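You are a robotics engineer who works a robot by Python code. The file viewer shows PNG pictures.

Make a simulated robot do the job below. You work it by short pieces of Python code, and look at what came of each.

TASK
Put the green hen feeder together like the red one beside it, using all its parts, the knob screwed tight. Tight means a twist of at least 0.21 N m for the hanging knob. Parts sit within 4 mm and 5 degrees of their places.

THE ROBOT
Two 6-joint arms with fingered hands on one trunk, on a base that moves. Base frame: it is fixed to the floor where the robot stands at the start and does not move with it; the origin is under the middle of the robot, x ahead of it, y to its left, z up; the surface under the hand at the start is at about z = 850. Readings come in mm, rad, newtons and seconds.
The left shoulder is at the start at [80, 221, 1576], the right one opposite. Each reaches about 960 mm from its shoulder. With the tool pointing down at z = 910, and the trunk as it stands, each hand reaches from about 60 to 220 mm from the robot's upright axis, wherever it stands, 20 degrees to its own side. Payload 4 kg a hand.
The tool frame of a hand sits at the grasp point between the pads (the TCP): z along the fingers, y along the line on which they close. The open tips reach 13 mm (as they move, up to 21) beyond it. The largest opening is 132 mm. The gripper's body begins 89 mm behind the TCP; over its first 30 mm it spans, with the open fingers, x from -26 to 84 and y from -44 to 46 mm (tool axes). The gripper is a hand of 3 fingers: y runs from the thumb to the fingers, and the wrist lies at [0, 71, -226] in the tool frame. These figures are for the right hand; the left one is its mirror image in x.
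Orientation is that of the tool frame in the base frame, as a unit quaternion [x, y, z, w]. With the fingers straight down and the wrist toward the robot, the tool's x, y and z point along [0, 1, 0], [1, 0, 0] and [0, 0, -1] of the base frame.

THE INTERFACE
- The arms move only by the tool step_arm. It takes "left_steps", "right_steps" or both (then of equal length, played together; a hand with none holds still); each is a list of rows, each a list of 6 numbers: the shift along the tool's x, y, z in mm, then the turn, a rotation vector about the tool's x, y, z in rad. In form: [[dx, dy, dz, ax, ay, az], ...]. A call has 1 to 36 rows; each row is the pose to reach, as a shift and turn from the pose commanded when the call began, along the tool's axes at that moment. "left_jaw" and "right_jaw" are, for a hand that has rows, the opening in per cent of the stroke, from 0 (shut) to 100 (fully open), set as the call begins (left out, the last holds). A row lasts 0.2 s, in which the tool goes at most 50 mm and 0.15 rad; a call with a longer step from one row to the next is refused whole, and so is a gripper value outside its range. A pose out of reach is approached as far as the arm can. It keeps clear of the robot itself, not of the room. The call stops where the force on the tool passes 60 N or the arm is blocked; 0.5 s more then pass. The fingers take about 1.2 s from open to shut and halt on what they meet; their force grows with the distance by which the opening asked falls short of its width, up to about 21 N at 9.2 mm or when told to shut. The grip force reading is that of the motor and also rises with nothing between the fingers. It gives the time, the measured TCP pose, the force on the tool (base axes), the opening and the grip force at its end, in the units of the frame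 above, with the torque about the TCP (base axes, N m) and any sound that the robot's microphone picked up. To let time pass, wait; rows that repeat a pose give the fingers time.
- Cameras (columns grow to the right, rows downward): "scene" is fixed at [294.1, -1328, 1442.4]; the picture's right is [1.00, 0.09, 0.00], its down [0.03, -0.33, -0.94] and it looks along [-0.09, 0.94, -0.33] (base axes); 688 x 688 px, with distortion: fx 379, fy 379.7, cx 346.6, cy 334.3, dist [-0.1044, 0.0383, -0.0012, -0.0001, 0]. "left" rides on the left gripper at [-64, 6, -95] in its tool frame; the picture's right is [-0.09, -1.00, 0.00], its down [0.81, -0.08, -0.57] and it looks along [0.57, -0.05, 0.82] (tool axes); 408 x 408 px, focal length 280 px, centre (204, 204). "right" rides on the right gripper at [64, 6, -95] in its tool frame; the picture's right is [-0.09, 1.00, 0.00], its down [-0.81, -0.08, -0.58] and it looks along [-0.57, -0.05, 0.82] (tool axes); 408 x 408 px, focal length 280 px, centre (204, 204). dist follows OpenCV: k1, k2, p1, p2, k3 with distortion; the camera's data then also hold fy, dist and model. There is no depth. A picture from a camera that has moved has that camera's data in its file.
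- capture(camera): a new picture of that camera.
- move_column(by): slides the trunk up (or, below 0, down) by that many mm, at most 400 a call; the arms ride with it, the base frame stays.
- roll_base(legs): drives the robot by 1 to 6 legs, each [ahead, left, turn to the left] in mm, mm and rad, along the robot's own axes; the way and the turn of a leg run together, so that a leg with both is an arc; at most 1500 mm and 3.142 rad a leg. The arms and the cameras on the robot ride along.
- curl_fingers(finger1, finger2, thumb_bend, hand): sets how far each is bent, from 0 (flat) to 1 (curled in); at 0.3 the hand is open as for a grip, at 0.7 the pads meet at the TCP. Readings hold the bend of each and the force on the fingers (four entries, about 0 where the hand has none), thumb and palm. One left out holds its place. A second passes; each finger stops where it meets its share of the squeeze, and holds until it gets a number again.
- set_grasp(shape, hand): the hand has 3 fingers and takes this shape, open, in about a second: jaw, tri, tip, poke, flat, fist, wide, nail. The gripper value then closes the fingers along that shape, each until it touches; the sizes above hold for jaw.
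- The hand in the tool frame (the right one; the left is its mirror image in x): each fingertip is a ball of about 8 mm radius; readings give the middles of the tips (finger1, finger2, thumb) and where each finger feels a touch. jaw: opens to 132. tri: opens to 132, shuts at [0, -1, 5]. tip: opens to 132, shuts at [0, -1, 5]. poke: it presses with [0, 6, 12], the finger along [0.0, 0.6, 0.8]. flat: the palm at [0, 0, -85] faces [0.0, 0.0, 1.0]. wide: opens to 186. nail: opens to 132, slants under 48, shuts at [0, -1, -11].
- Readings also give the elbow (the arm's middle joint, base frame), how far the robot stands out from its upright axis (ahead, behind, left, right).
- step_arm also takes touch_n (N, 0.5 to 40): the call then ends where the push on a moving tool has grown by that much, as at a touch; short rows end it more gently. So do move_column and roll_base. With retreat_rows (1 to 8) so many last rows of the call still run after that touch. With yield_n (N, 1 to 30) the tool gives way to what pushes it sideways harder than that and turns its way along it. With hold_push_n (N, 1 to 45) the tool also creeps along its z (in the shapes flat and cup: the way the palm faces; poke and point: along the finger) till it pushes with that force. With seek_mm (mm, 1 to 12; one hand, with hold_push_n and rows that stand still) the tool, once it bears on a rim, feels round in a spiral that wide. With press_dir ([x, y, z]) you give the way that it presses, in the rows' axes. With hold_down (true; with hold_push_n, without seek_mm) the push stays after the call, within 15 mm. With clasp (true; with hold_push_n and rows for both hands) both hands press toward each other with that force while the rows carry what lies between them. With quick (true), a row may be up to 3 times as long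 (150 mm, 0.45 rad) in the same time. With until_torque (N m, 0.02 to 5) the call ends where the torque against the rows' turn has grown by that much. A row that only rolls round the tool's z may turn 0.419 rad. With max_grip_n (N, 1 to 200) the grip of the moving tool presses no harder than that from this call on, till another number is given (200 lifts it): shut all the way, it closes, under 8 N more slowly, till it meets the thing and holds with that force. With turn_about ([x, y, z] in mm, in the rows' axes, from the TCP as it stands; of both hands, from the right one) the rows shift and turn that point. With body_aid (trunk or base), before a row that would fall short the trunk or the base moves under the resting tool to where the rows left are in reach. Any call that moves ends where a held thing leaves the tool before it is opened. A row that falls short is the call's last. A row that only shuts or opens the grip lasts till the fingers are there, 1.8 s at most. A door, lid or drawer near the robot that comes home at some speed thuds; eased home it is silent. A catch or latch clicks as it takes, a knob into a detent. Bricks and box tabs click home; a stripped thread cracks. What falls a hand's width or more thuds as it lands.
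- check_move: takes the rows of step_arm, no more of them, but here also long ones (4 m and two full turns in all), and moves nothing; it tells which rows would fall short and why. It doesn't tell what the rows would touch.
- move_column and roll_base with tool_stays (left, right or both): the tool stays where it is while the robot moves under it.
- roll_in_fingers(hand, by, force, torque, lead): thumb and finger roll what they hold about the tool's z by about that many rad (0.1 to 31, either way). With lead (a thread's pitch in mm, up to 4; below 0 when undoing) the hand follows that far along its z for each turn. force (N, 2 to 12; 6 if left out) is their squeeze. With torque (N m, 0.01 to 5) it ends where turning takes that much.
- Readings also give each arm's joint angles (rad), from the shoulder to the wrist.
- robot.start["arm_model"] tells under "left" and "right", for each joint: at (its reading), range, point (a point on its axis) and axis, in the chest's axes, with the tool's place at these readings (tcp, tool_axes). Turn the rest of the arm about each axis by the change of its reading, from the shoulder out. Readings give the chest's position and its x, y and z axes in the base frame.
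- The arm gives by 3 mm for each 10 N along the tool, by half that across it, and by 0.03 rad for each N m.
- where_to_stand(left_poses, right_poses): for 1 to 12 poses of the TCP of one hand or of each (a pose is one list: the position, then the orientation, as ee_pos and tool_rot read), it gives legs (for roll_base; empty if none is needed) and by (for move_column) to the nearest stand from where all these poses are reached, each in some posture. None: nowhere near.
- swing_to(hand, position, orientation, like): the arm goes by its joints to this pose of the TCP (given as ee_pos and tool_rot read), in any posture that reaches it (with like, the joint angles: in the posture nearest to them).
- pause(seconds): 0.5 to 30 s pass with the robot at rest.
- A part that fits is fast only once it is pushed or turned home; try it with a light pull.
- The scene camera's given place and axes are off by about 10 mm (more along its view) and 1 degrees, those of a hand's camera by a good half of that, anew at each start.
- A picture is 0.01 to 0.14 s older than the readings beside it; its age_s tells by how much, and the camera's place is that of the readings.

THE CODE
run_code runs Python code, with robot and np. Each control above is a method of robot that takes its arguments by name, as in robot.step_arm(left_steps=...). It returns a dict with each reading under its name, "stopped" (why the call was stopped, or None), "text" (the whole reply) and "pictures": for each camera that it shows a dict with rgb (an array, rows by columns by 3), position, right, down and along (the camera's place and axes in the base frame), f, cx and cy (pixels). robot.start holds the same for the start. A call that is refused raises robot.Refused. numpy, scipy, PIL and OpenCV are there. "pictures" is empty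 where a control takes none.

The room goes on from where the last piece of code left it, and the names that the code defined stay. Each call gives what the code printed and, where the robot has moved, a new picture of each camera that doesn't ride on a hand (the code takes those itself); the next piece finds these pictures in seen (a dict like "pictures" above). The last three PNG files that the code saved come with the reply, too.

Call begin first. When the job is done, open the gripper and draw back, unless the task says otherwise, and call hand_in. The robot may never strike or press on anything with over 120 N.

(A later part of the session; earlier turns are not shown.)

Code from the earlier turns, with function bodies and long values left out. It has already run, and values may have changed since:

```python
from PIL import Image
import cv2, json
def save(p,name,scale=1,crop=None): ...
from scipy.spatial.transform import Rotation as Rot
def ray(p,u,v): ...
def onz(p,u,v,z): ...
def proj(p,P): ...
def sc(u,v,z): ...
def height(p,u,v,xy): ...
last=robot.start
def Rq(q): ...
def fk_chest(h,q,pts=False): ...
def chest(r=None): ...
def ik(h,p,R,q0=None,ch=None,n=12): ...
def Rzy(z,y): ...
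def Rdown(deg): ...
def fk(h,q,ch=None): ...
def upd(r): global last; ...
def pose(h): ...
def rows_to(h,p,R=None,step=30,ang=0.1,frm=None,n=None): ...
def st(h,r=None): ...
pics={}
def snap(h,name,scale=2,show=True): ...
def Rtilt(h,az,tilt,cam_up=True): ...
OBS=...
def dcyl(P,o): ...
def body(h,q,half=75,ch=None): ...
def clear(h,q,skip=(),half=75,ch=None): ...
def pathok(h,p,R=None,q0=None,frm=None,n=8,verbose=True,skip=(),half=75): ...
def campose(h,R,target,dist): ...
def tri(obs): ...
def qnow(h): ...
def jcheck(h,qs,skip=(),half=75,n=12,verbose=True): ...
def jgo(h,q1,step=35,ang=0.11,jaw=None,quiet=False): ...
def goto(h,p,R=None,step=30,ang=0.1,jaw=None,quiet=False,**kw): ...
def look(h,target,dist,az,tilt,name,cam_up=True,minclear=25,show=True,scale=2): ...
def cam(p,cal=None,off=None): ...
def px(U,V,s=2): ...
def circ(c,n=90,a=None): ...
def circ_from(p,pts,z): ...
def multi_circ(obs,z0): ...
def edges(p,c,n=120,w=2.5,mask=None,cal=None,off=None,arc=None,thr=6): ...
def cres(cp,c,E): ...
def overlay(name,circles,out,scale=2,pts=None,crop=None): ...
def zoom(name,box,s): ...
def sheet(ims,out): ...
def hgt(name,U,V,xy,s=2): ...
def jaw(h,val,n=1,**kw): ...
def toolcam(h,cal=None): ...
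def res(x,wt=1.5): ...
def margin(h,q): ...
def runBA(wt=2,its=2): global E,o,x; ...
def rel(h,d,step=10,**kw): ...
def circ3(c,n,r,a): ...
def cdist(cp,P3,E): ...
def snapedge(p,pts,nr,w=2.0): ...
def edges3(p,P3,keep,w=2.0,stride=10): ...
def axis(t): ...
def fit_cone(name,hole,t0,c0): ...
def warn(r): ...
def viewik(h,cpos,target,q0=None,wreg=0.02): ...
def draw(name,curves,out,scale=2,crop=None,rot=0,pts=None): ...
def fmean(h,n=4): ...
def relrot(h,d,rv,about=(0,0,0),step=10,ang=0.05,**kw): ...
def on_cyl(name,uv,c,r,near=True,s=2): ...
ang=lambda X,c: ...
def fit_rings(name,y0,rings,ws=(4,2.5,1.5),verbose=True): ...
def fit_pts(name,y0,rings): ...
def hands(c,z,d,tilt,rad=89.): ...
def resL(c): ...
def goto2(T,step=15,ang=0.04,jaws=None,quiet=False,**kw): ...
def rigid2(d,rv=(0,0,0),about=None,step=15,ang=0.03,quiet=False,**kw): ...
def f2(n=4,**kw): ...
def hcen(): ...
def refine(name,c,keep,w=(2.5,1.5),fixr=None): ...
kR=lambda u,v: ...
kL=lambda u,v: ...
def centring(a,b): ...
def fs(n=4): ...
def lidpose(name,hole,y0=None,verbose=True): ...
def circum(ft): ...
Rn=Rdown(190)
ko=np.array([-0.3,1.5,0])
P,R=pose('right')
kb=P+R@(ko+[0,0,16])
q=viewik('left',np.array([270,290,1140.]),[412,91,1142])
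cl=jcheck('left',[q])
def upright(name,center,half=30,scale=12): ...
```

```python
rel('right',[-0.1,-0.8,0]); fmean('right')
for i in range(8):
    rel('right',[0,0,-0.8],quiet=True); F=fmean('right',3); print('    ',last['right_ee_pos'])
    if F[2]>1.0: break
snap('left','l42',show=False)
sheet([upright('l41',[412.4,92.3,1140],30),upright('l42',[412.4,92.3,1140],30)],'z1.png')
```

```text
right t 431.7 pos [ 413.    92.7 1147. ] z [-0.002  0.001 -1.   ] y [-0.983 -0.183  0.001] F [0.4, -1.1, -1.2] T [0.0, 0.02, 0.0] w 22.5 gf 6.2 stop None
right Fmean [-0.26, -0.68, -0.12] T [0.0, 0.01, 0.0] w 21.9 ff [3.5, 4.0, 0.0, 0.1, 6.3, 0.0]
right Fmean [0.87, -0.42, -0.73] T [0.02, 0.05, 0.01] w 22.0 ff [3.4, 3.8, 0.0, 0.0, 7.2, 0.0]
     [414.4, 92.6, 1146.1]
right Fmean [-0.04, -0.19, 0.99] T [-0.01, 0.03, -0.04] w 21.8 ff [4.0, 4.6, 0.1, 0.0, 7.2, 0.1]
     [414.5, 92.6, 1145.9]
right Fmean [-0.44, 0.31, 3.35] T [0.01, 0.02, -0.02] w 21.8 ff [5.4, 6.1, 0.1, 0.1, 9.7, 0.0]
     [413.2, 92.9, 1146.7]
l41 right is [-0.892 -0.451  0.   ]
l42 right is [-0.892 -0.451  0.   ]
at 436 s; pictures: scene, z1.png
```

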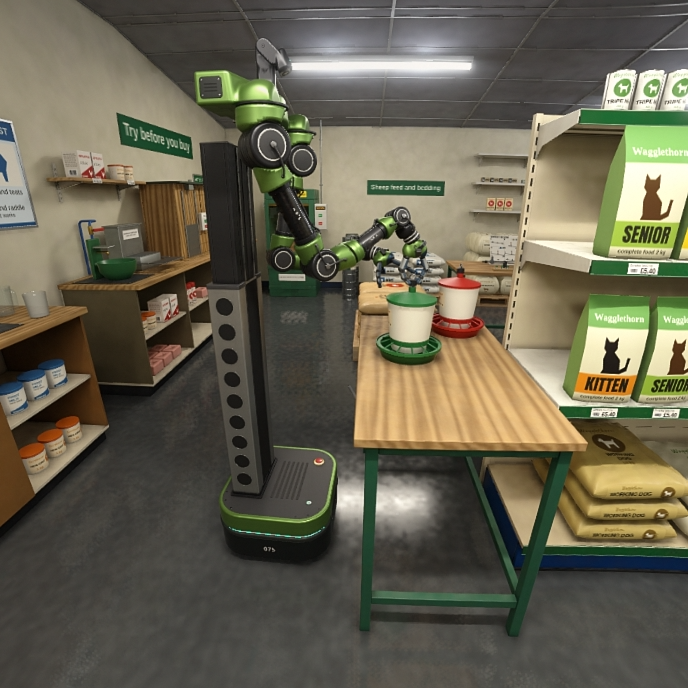

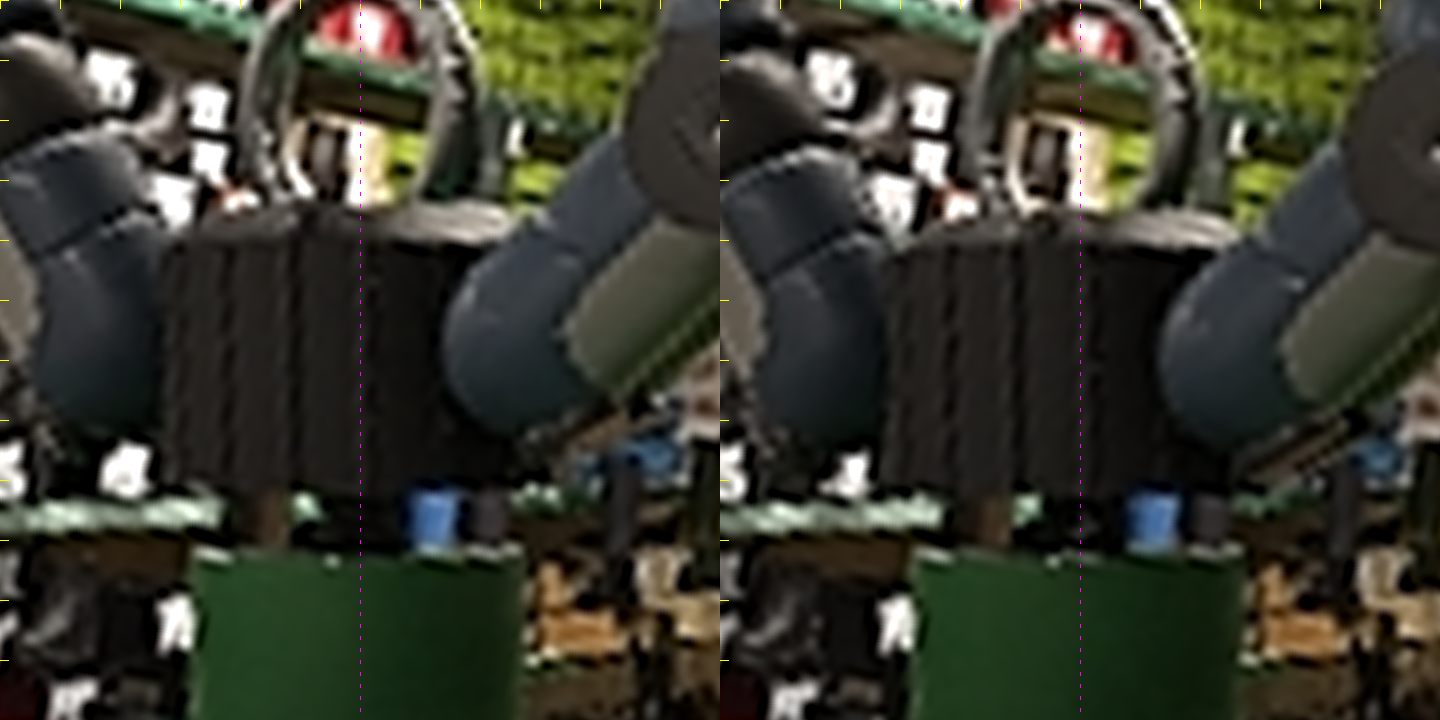

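```python
rows=[[0,0,0,0,0,0.06*(i+1)] for i in range(16)]
r=upd(robot.step_arm(right_steps=rows,turn_about=[-0.3,1.5,0],until_torque=0.12)); warn(r); st('right'); fmean('right')
snap('left','l43',show=False); snap('right','r58',show=False)
sheet([upright('l43',[412.4,92.3,1140],30),zoom('r58',(110,120,280,260),5)],'z1.png')
```

```text
right t 439.7 pos [ 413.    90.8 1145.9] z [ 0.002  0.005 -1.   ] y [-0.711  0.704  0.002] F [1.9, -0.5, 3.2] T [0.02, 0.0, 0.02] w 21.8 gf 8.9 stop None
right Fmean [2.68, 0.09, 2.74] T [-0.04, -0.02, 0.05] w 21.8 ff [5.3, 5.7, 0.0, 0.0, 10.8, 0.1]
l43 right is [-0.893 -0.45   0.   ]
at 441 s; pictures: scene, z1.png
```

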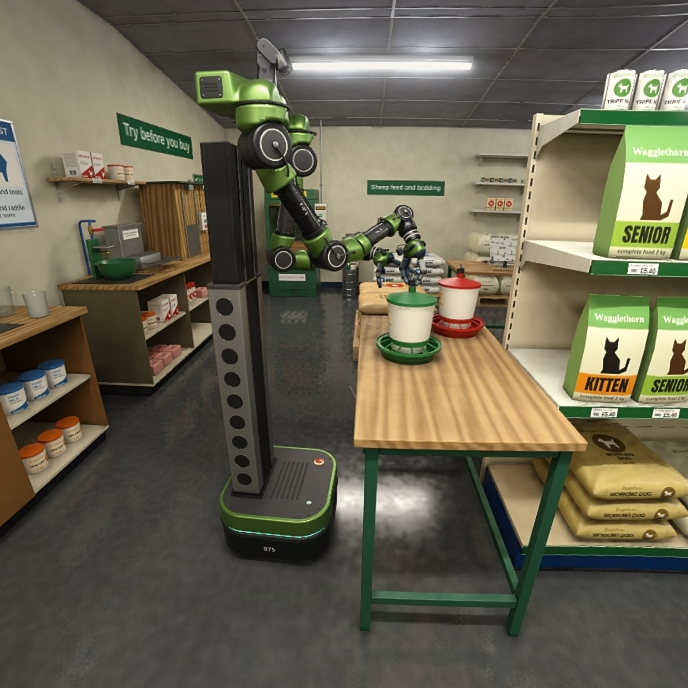

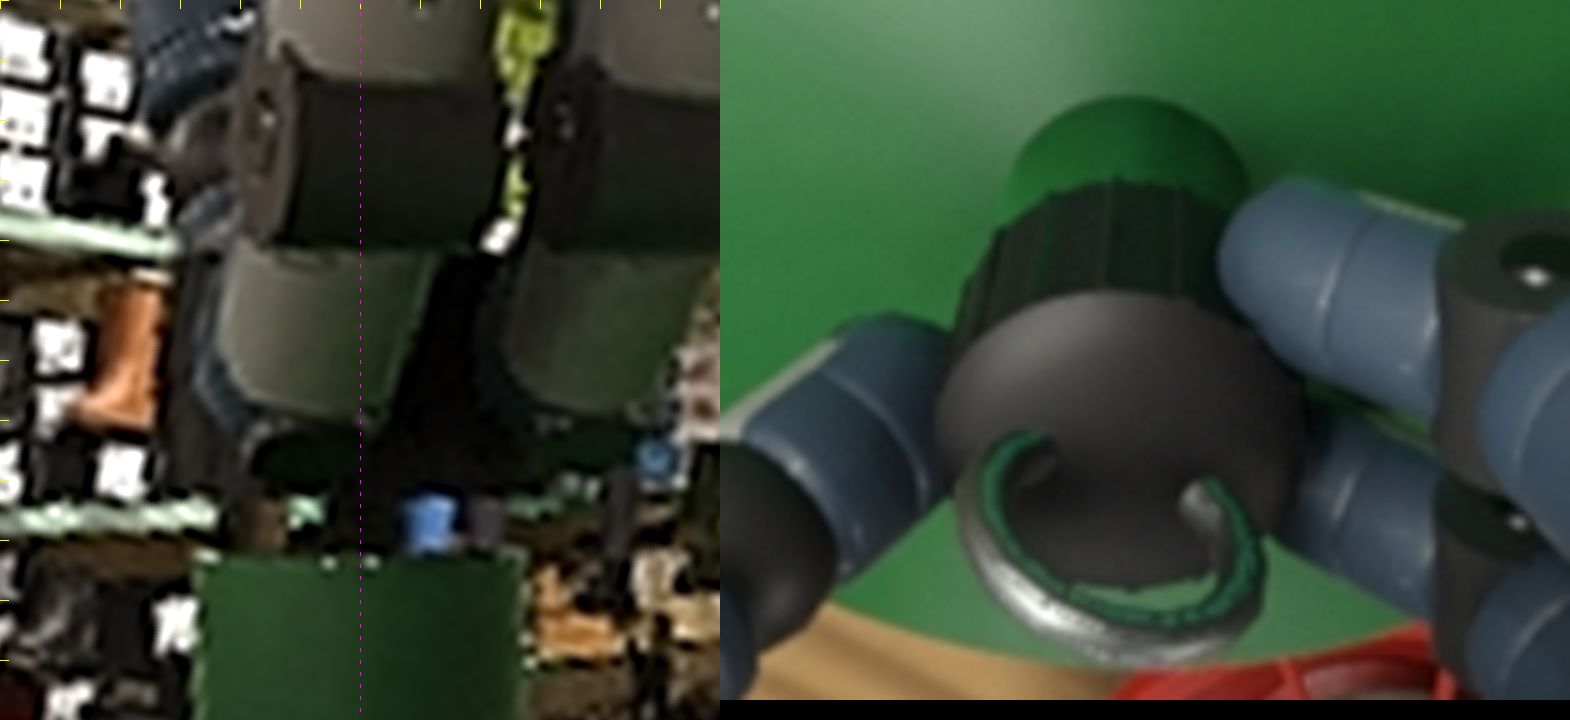

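```python
rel('right',[1.0,0,0.4]); fmean('right')
jaw('right',32,n=2)
rows=[[0,0,0,0,0,-0.1*(i+1)] for i in range(9)]
r=upd(robot.step_arm(right_steps=rows,turn_about=[-0.3,1.5,0])); warn(r); st('right')
snap('left','l44',show=False); snap('right','r59',show=False)
r=upd(robot.roll_in_fingers(hand='right',by=6.28,force=5,torque=0.08,lead=1.0)); warn(r); st('right'); print(last['right_fingertips'])
snap('left','l45',show=False); snap('right','r60',show=False)
sheet([upright('l44',[412.4,92.3,1140],30),upright('l45',[412.4,92.3,1140],30)],'z1.png')
sheet([zoom('r59',(110,120,280,260),5),zoom('r60',(110,120,280,260),5)],'z2.png')
```

```text
right t 441.0 pos [ 413.    90.8 1146. ] z [ 0.004  0.002 -1.   ] y [-0.709  0.705 -0.002] F [1.2, -0.8, 2.3] T [-0.02, -0.03, 0.05] w 21.7 gf 8.9 stop None
right Fmean [1.45, -0.92, 2.91] T [-0.03, -0.03, 0.03] w 21.8 ff [5.7, 5.3, 0.0, 0.0, 9.8, 0.0]
right w 41.5 gf 0.1 tips [[12.2, 29.5, 5.0], [-11.6, 29.6, 6.1], [-0.2, -29.7, 3.6]] ff [0.1, 0.0, 0.1, 0.0, 0.0, 0.0] bend [0.57, 0.57, 0.57]
right t 445.7 pos [ 415.8   92.8 1144.8] z [-0.001 -0.001 -1.   ] y [-0.993 -0.116  0.001] F [0.1, -1.4, -0.7] T [-0.01, -0.02, 0.0] w 40.9 gf 0.1 stop None
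  >> fingers rolled: 3.875
  >> strokes: 9
right t 508.1 pos [ 418.3   95.3 1143.8] z [-0.012  0.009 -1.   ] y [-0.848  0.53   0.015] F [1.5, -0.3, -0.1] T [-0.01, 0.02, 0.0] w 31.2 gf 0.1 stop None
[[12.1, 24.1, 4.9], [-12.4, 24.0, 4.7], [0.0, -24.7, 4.2]]
l44 right is [-0.893 -0.45   0.   ]
l45 right is [-0.893 -0.45   0.   ]
at 508 s; pictures: scene, z1.png, z2.png
```

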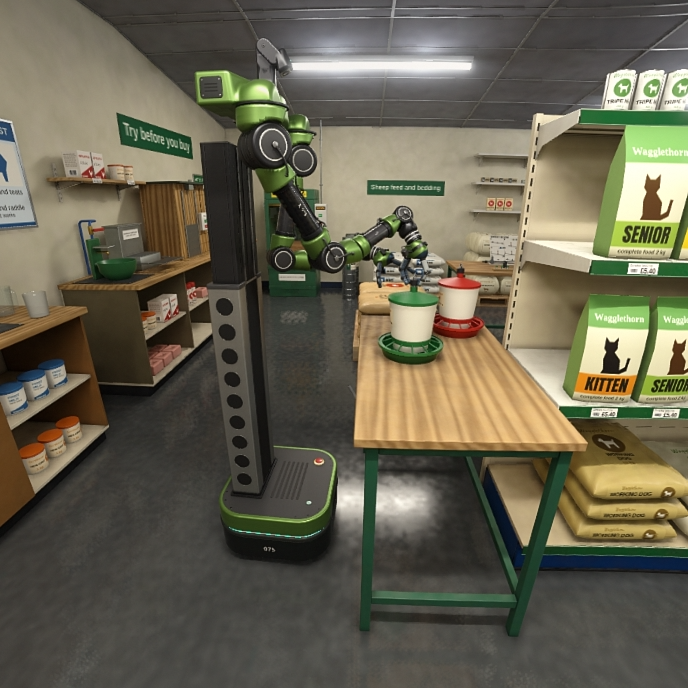

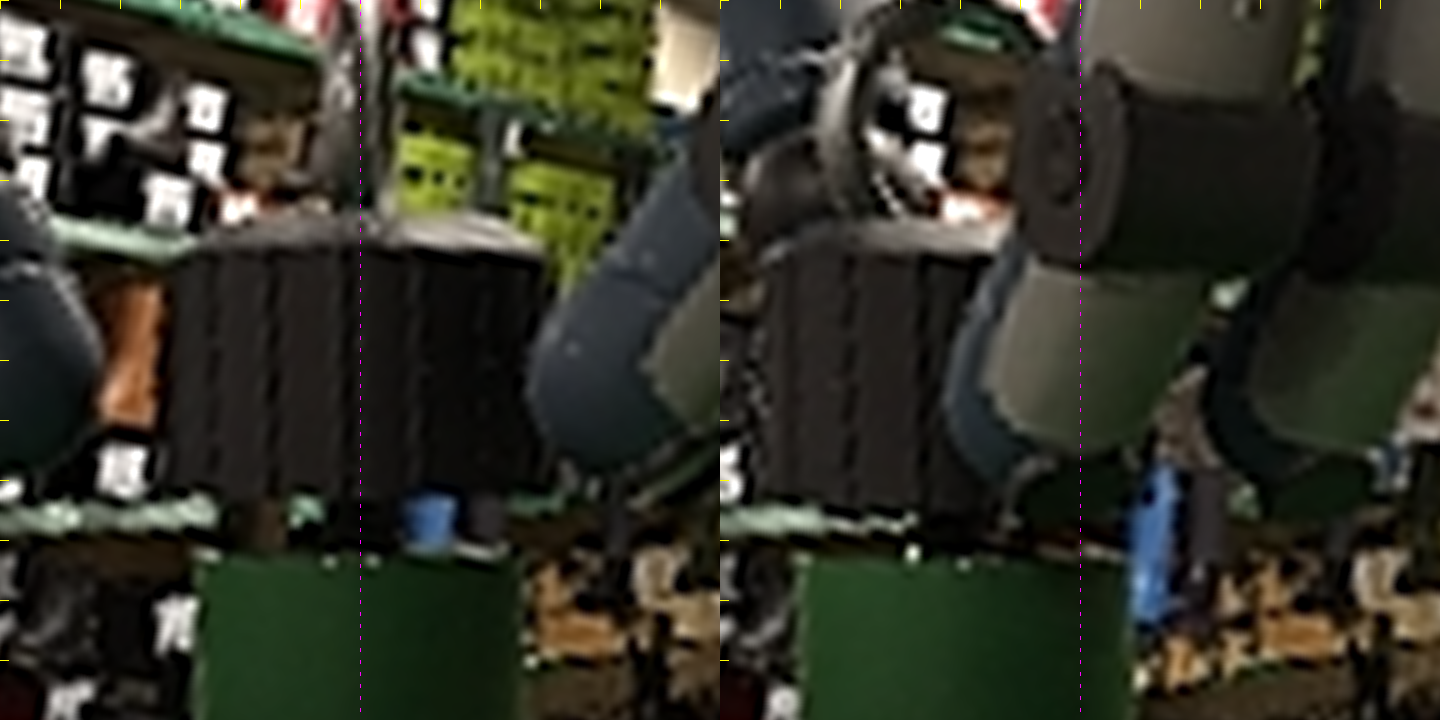

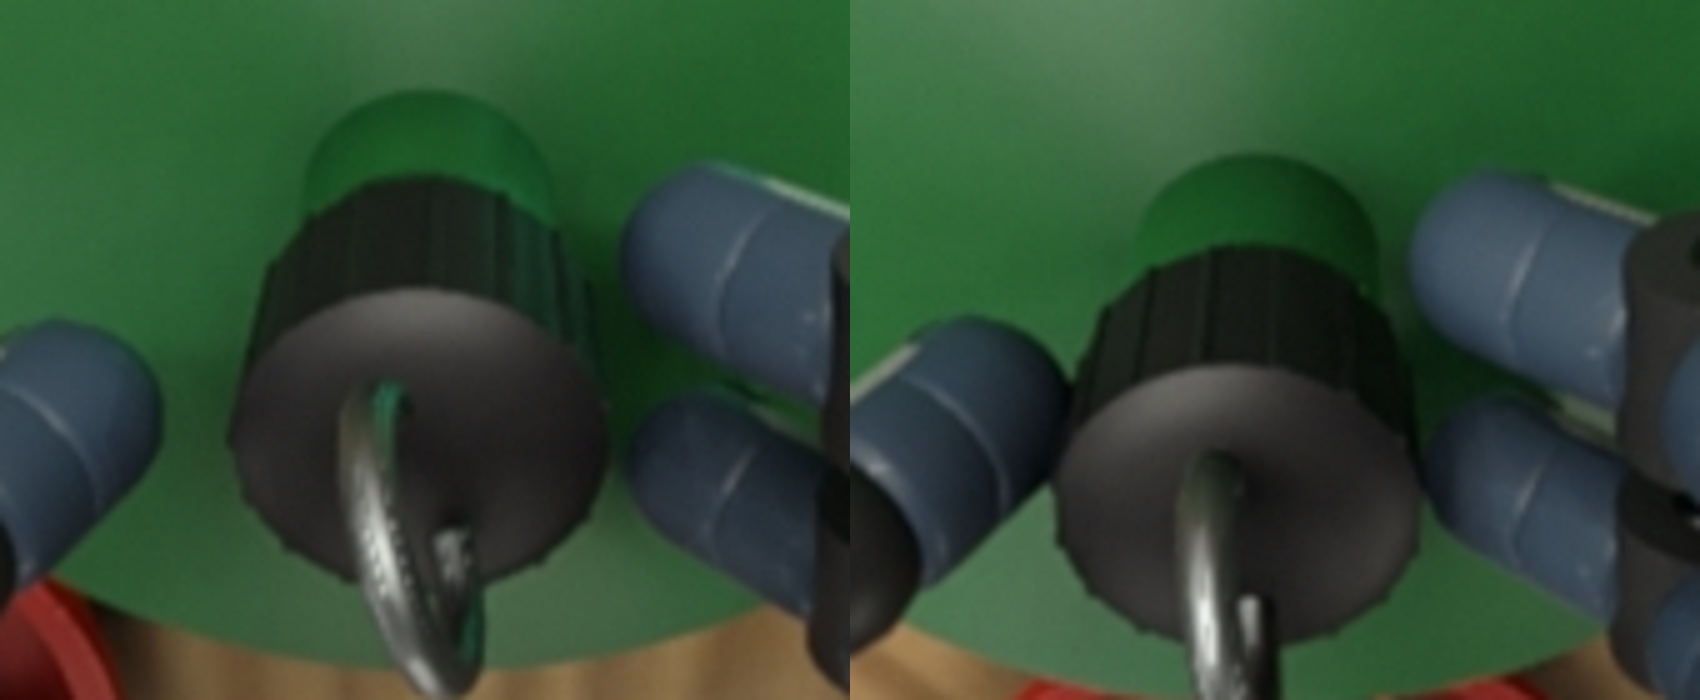

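```python
print([l for l in r['text'].split('\n') if not l.startswith(('left','right','chest','trunk','robot','stands'))], r['stopped'])
jaw('right',36,n=2)
P,R=pose('right'); K=P+R@np.array([-6.5,0.3,0]); print('knob at',K)
ko=np.array([0,1.4,0]); ZK=1145.3
def hand_to(K,yaw,z):
    R=Rdown(yaw); return goto('right',np.r_[K[:2],z]-R@ko,R,step=10,ang=0.14,quiet=True)
hand_to(K,170,ZK); hand_to(K,198,ZK); st('right')
jaw('right',0,n=3,max_grip_n=7); print(circum(last['right_fingertips']),last['right_mean force'])
snap('right','r61',show=False); snap('left','l46',show=False)
sheet([upright('l46',[*K[:2],1140],30),zoom('r61',(110,120,280,260),5)],'z1.png')
```

```text
['t: 508.1', 'fingers rolled: 3.875', 'strokes: 9'] None
right w 46.6 gf 0.0 tips [[12.1, 32.2, 5.5], [-12.4, 32.3, 4.9], [-0.5, -32.8, 4.4]] ff [0.0, 0.0, 0.0, 0.0, 0.0, 0.0] bend [0.56, 0.56, 0.56]
knob at [ 421.39   100.971 1143.815]
right t 511.7 pos [ 423.7  102.5 1147. ] z [ 0. -0. -1.] y [-0.953 -0.304  0.   ] F [0.3, 0.2, -0.4] T [-0.04, -0.06, -0.02] w 46.6 gf 0.1 stop None
right w 24.6 gf 4.4 tips [[11.8, 21.5, 5.1], [-12.2, 21.5, 4.2], [-0.3, -18.7, 3.7]] ff [2.7, 2.2, 0.0, 0.0, 4.2, 0.0] bend [0.61, 0.62, 0.63]
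(array([-0.2 ,  3.19]), np.float64(21.89)) [-0.46, 0.16, 0.25]
l46 right is [-0.869 -0.495  0.   ]
at 514 s; pictures: scene, z1.png
```

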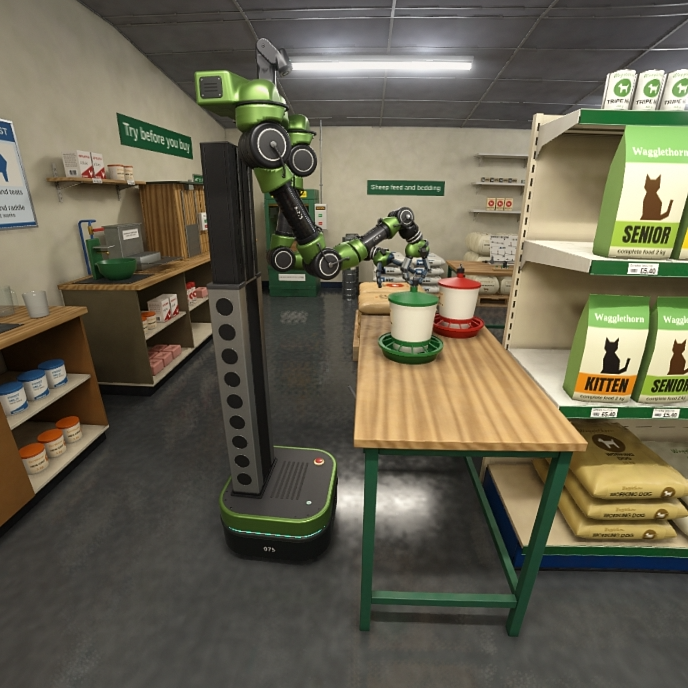

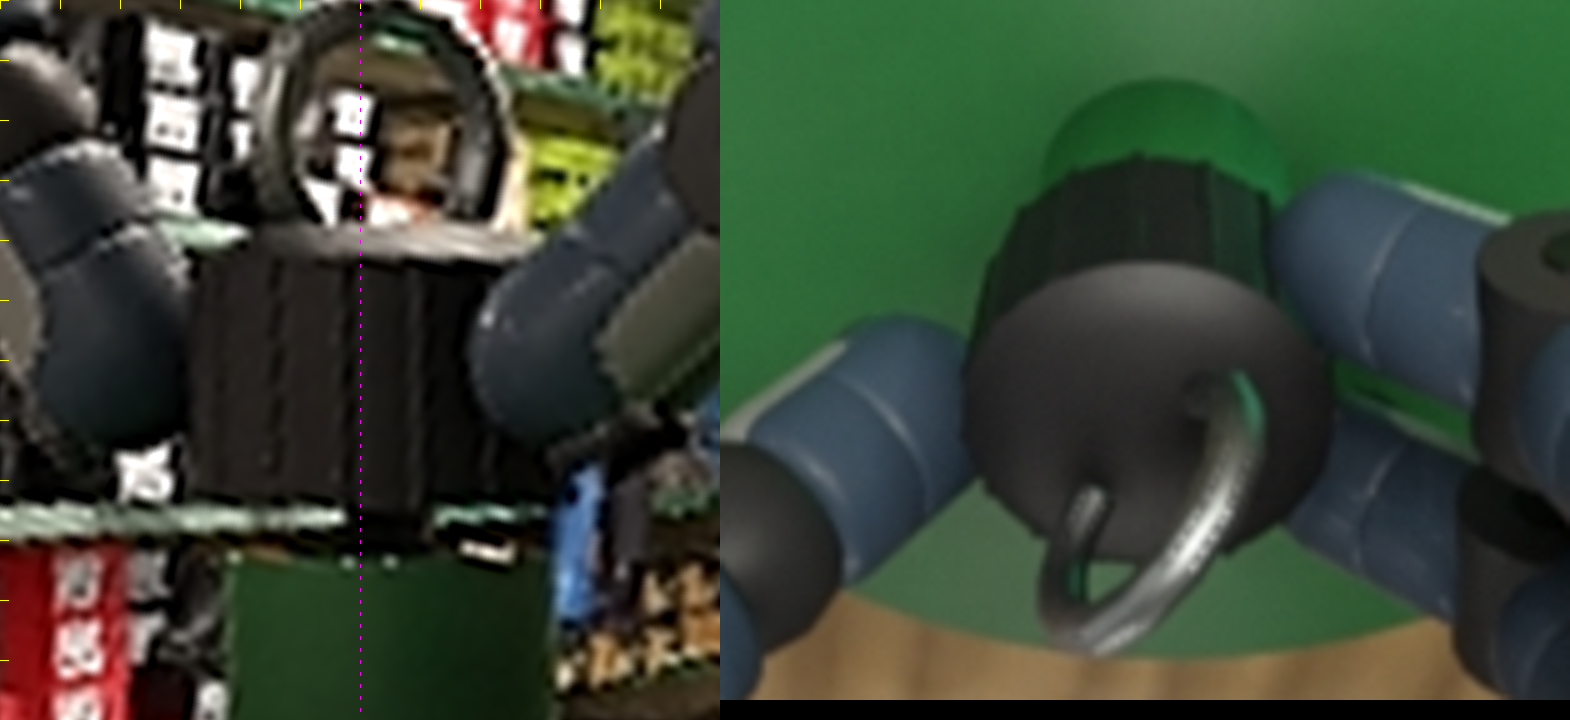

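```python
def yawof(h='right'): R=pose(h)[1]; return np.degrees(np.arctan2(R[1,1],R[0,1]))%360
total=[0.96+3.875]
def stroke(a=1.15,tq=0.1,grip=9,dang=0.1,dz=0.18,back=True):
    c,rad=circum(last['right_fingertips']); y0=yawof(); n=int(np.ceil(a/dang))
    rows=[[0,0,dz*(i+1)/n,0,0,a*(i+1)/n] for i in range(n)]
    r=upd(robot.step_arm(right_steps=rows,turn_about=[float(c[0]),float(c[1]),0],until_torque=tq)); warn(r)
    done=np.radians(y0-yawof()); total[0]+=done; P,R=pose('right')
    print('turned %.2f total %.1f'%(done,total[0]),'c',c,'K',(P+R@np.r_[c,0]).round(1),'F',r['right_wrist_force'],'T',r['right_ft_torque'],'stop',bool(r['stopped']))
    if r['stopped'] or not back: return False
    regrip(a,grip); return True
def regrip(a,grip,z=0):
    c,rad=circum(last['right_fingertips'])
    upd(robot.step_arm(right_steps=[[0]*6]*2,right_jaw=35))
    n=int(np.ceil(abs(a)/0.2)); sh=Rot.from_rotvec([0,0,-a]).apply(np.r_[c-ko[:2],0])*0.6+[0,0,z]
    rows=[list(map(float,np.r_[sh*(i+1)/n,0,0,-a*(i+1)/n])) for i in range(n)]
    r=upd(robot.step_arm(right_steps=rows,turn_about=[float(c[0]),float(c[1]),0])); warn(r)
    r=upd(robot.step_arm(right_steps=[[0]*6]*3,right_jaw=0,max_grip_n=grip)); warn(r)
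for i in range(6):
    if not stroke(): break
print(yawof(),last['right_mean force'],last['right_ee_pos'])
P,R=pose('right'); K=P+R@np.r_[circum(last['right_fingertips'])[0],0]
snap('right','r62',show=False); snap('left','l47',show=False)
sheet([upright('l47',[*K[:2],1140],30),zoom('r62',(110,120,280,260),5)],'z1.png')
```

```text
turned 1.15 total 6.0 c [-0.2   3.19] K [ 421.   100.2 1145.4] F [1.3, -0.7, 0.5] T [0.0, -0.02, 0.05] stop False
turned 1.15 total 7.1 c [0.22 2.9 ] K [ 420.1   99.  1145.1] F [-0.6, 0.6, 0.7] T [0.02, 0.04, 0.06] stop False
turned 1.14 total 8.3 c [-0.36  1.1 ] K [ 421.3  100.7 1144.4] F [1.1, -1.1, -0.1] T [0.01, 0.0, 0.03] stop False
turned 1.15 total 9.4 c [-1.04  1.88] K [ 418.4  100.2 1145.1] F [-0.1, -0.4, 0.7] T [-0.01, 0.0, 0.03] stop False
turned 1.15 total 10.6 c [-0.75  1.58] K [ 419.4  101.  1145.3] F [-1.2, -0.7, -0.2] T [0.05, -0.02, 0.02] stop False
turned 1.14 total 11.7 c [1.39 1.24] K [ 419.2   98.9 1145.1] F [0.0, -0.4, -0.2] T [0.02, 0.0, 0.04] stop False
197.65867693811026 [-0.55, 0.0, -0.07] [421.5, 101.6, 1145.5]
l47 right is [-0.873 -0.487  0.   ]
at 562 s; pictures: scene, z1.png
```

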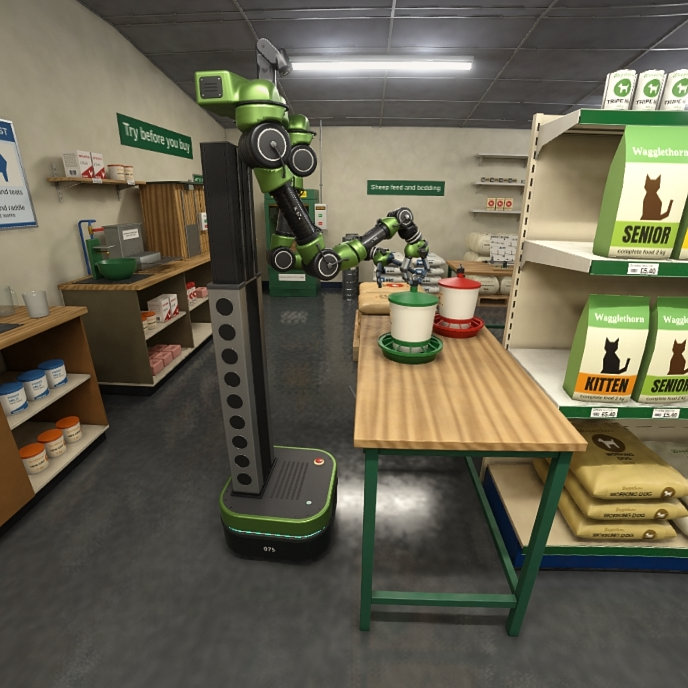

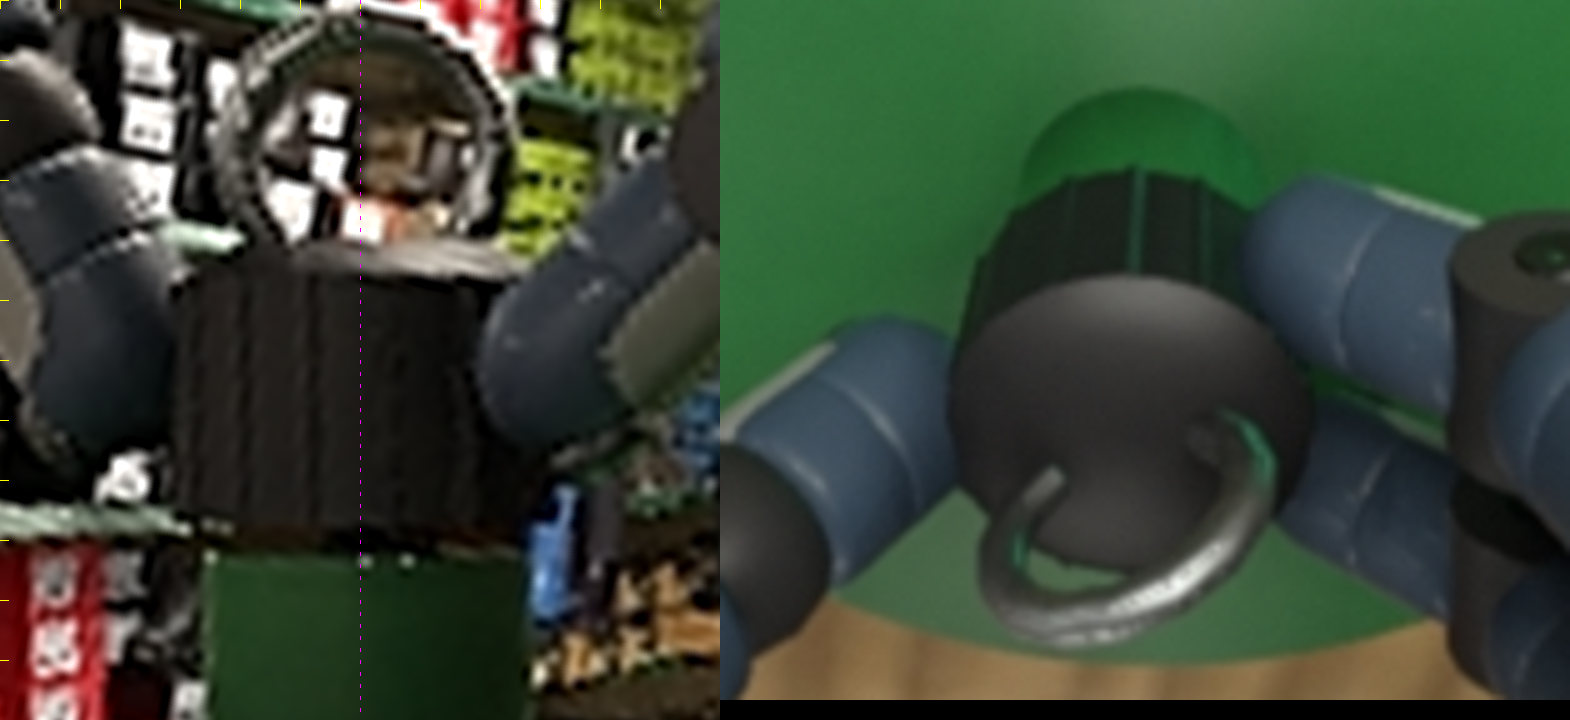

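```python
for i in range(6):
    if not stroke(dz=0.35): break
print(yawof(),last['right_mean force'],last['right_ee_pos'])
P,R=pose('right'); K=P+R@np.r_[circum(last['right_fingertips'])[0],0]
snap('right','r63',show=False); snap('left','l48',show=False)
sheet([upright('l48',[*K[:2],1140],30),zoom('r63',(110,120,280,260),5)],'z1.png')
```

```text
turned 1.14 total 12.9 c [-0.1   2.45] K [ 418.    99.9 1144.9] F [0.8, -0.7, -0.2] T [0.03, 0.04, 0.05] stop False
turned 1.15 total 14.0 c [0.5  1.45] K [ 419.7   98.2 1145.5] F [-1.0, -0.7, -0.2] T [0.03, 0.0, 0.04] stop False
turned 1.15 total 15.2 c [-0.4   2.34] K [ 419.4   98.3 1144. ] F [-1.3, -0.6, -0.6] T [0.02, 0.04, 0.05] stop False
turned 1.15 total 16.3 c [-0.03  1.53] K [ 419.    98.1 1144.2] F [-1.1, 0.1, 0.7] T [0.01, 0.05, 0.04] stop False
turned 1.15 total 17.4 c [0.71 1.67] K [ 419.    98.4 1144.3] F [-1.6, 0.0, 0.0] T [0.04, 0.05, 0.05] stop False
turned 1.14 total 18.6 c [-1.88  0.27] K [ 421.3  101.2 1143.7] F [-0.6, -0.3, -0.1] T [0.04, 0.02, 0.07] stop False
197.81881097314363 [0.44, 0.25, 0.16] [421.2, 101.3, 1142.3]
l48 right is [-0.872 -0.49   0.   ]
at 612 s; pictures: scene, z1.png
```

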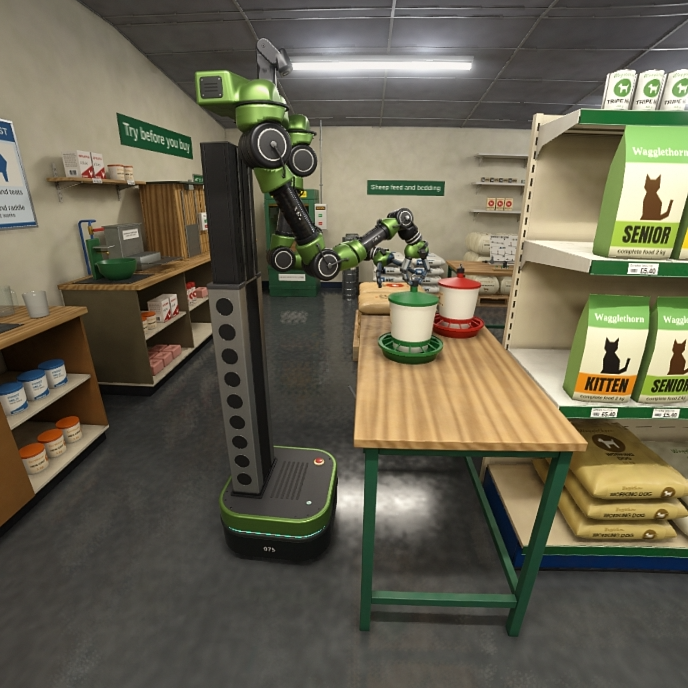

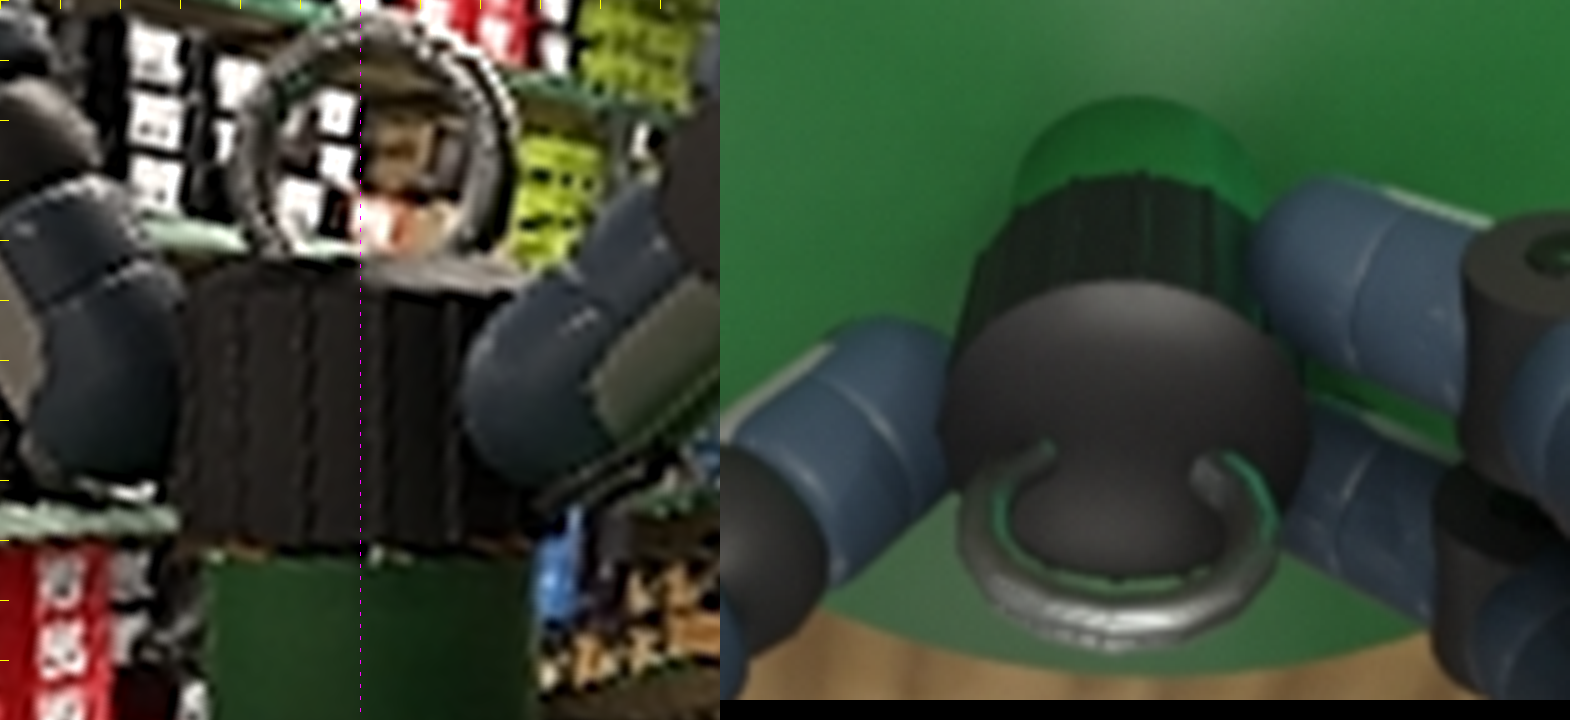

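```python
for i in range(7):
    if not stroke(dz=0.25,tq=0.1,dang=0.07): break
print(yawof(),last['right_ee_pos']); fmean('right')
P,R=pose('right'); K=P+R@np.r_[circum(last['right_fingertips'])[0],0]
snap('right','r64',show=False); snap('left','l49',show=False)
sheet([upright('l49',[*K[:2],1140],30),zoom('r64',(110,120,280,260),5)],'z1.png')
```

```text
turned 1.15 total 19.7 c [1.26 0.9 ] K [ 420.3  100.4 1143.6] F [-1.9, -1.1, 0.0] T [0.03, 0.03, 0.02] stop False
turned 1.15 total 20.9 c [-1.92  1.79] K [ 418.7  102.5 1142.3] F [1.8, -0.8, -0.5] T [-0.02, -0.02, 0.07] stop False
turned 1.15 total 22.0 c [0.3  1.75] K [ 418.8  101.1 1141.1] F [1.0, -0.1, 0.2] T [0.01, -0.02, 0.02] stop False
turned 1.15 total 23.2 c [-1.86  2.18] K [ 418.3  103.5 1142.2] F [-0.8, 0.2, 0.0] T [0.03, -0.01, 0.06] stop False
turned 1.15 total 24.3 c [-0.38  0.96] K [ 419.3  101.  1142.7] F [-0.2, 0.7, -0.1] T [0.01, 0.02, 0.02] stop False
turned 1.15 total 25.5 c [-1.26  1.5 ] K [ 418.1  103.7 1141.3] F [0.2, -0.2, 0.7] T [0.01, 0.01, 0.04] stop False
  >> stopped in row 14 (right hand): the torque grew by the amount asked; the commanded pose is now the measured one
turned 0.82 total 26.3 c [-1.72  0.69] K [ 420.2  105.9 1141.3] F [-1.6, -0.6, 0.1] T [0.02, 0.02, 0.01] stop True
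150.82626098150598 [420.0, 104.1, 1141.3]
right Fmean [-0.55, 0.17, 0.35] T [0.02, 0.08, -0.03] w 25.2 ff [3.3, 3.3, 0.0, 0.1, 5.2, 0.1]
l49 right is [-0.863 -0.506  0.   ]
at 675 s; pictures: scene, z1.png
```

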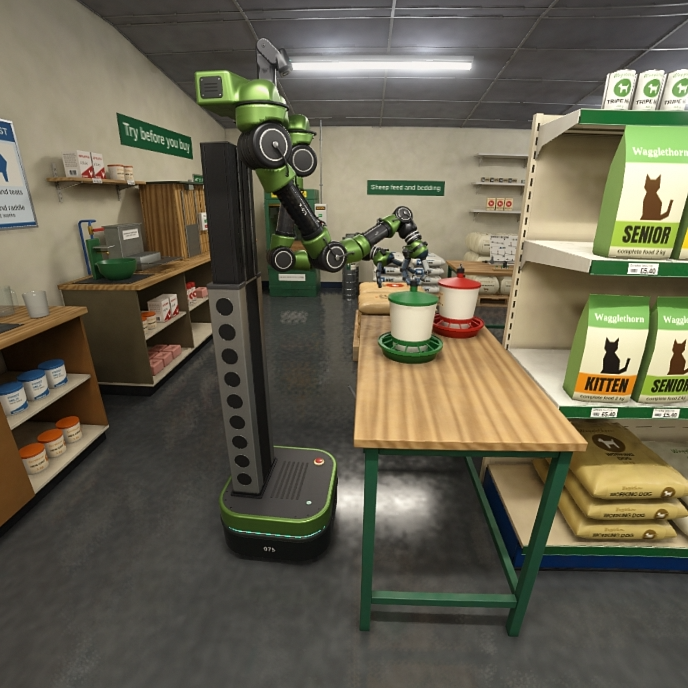

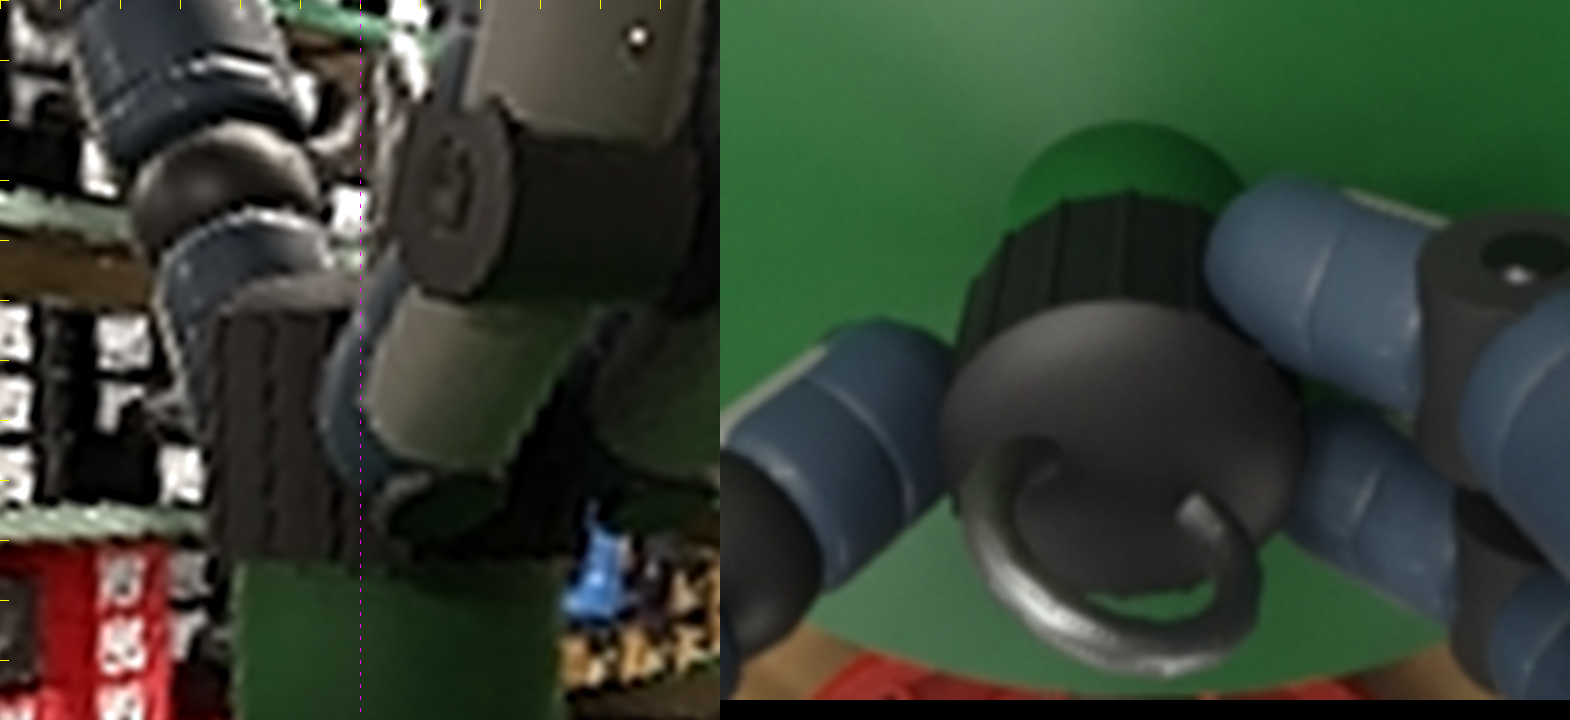

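```python
c,_=circum(last['right_fingertips']); upd(robot.step_arm(right_steps=[[0]*6]*2,right_jaw=35))
PC=np.array([419.5,102.5]); OBS.update({'rod':(*PC,16,850,1170),'pan':(*PC,131,850,903),'collar':(*PC,77,850,928),'hopper':(*PC,97,850,1085),'lidtop':(*PC,50,850,1100),'boss':(*PC,15,850,1124)})
phi=76; Rp=Rtilt('left',phi-180,30,False); u=np.array([np.cos(np.radians(phi)),np.sin(np.radians(phi)),0])
print(Rp[:,0],Rp[:,1],Rp[:,2])
fl=np.array([-12,14,5.])   # lower finger at 10 % opening
print('finger heights',(Rp@fl)[2],(Rp@np.array([12,14,5.]))[2])
def press_pose(z,r=121): return np.r_[PC,z]+u*r-Rp@fl
pm=np.array([400,285,1100.])
w,q,cl=pathok('left',pm,Rp); w2,q2,cl2=pathok('left',press_pose(950),Rp,q0=q,frm=(pm,Rp),half=45)
w3,q3,cl3=pathok('left',press_pose(905),Rp,q0=q2,frm=(press_pose(950),Rp),half=45,skip=('pan',))
```

```text
[-0.21 -0.84  0.5 ] [-0.97   0.242  0.   ] [-0.121 -0.485 -0.866]
finger heights -10.330127018922193 1.6698729810778055
path err 0.0 jump 0.11 clear (51, 'hopper') q [ 0.449  0.181  0.     1.749  0.781 -1.57   2.793]
path err 0.0 jump 0.08 clear (-6, 'hopper') q [ 0.246  0.254  0.     1.239  0.79  -1.119  2.627]
path err 0.0 jump 0.03 clear (-6, 'hopper') q [ 0.246  0.293  0.     1.049  0.851 -1.016  2.5  ]
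at 677 s; pictures: scene
```

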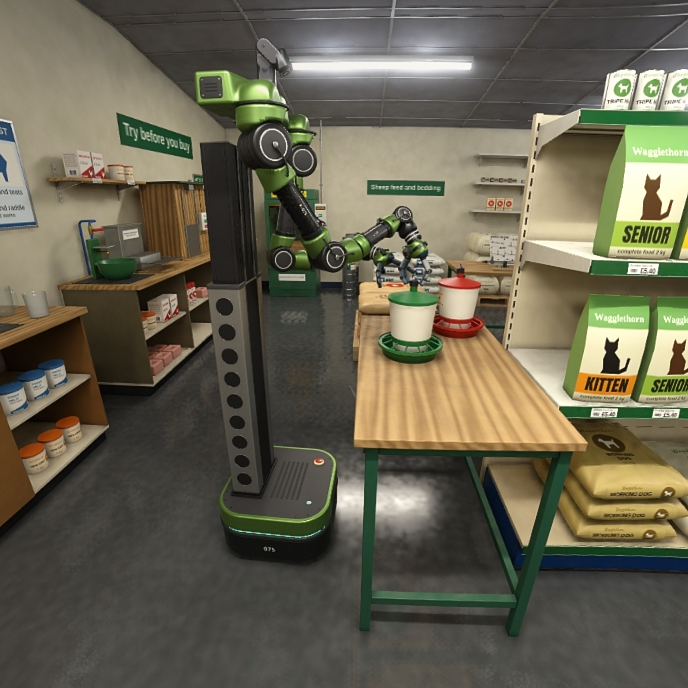

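```python
goto('left',pm,Rp,jaw=10)
goto('left',press_pose(990,160),Rp,step=20)
goto('left',press_pose(935,128),Rp,step=8,touch_n=3)
snap('left','l50',show=False)
ft=np.array(last['left_fingertips']); P,R=pose('left'); print(ft,P+ft@R.T)
draw('l50',[circ([*PC,901,128.5],180),circ([*PC,927,75.3])],'o1.png',pts=[np.r_[PC,899]+u*121],rot=180);
```

```text
left t 678.9 pos [ 397.7  285.7 1099.8] z [-0.121 -0.482 -0.868] y [-0.97   0.243  0.001] F [-0.5, 0.3, 0.0] T [0.02, 0.02, 0.01] w 18.7 gf 5.2 stop None
left t 681.7 pos [ 473.4  247.8 1000.4] z [-0.12  -0.487 -0.865] y [-0.97   0.245 -0.003] F [-0.3, 0.1, -0.1] T [0.01, 0.02, 0.0] w 13.3 gf 0.2 stop None
left t 684.7 pos [461.8 215.2 946.5] z [-0.12  -0.483 -0.867] y [-0.97   0.244 -0.001] F [0.7, 0.1, -0.4] T [-0.02, -0.03, 0.01] w 13.3 gf 0.1 stop None
[[-12.1  14.2   5.2]
 [ 11.6  13.6   4.9]
 [ -0.2 -15.2   4.3]] [[449.966 226.32  935.946]
 [445.562 206.393 948.016]
 [476.066 209.584 942.69 ]]
at 685 s; pictures: scene, o1.png
```

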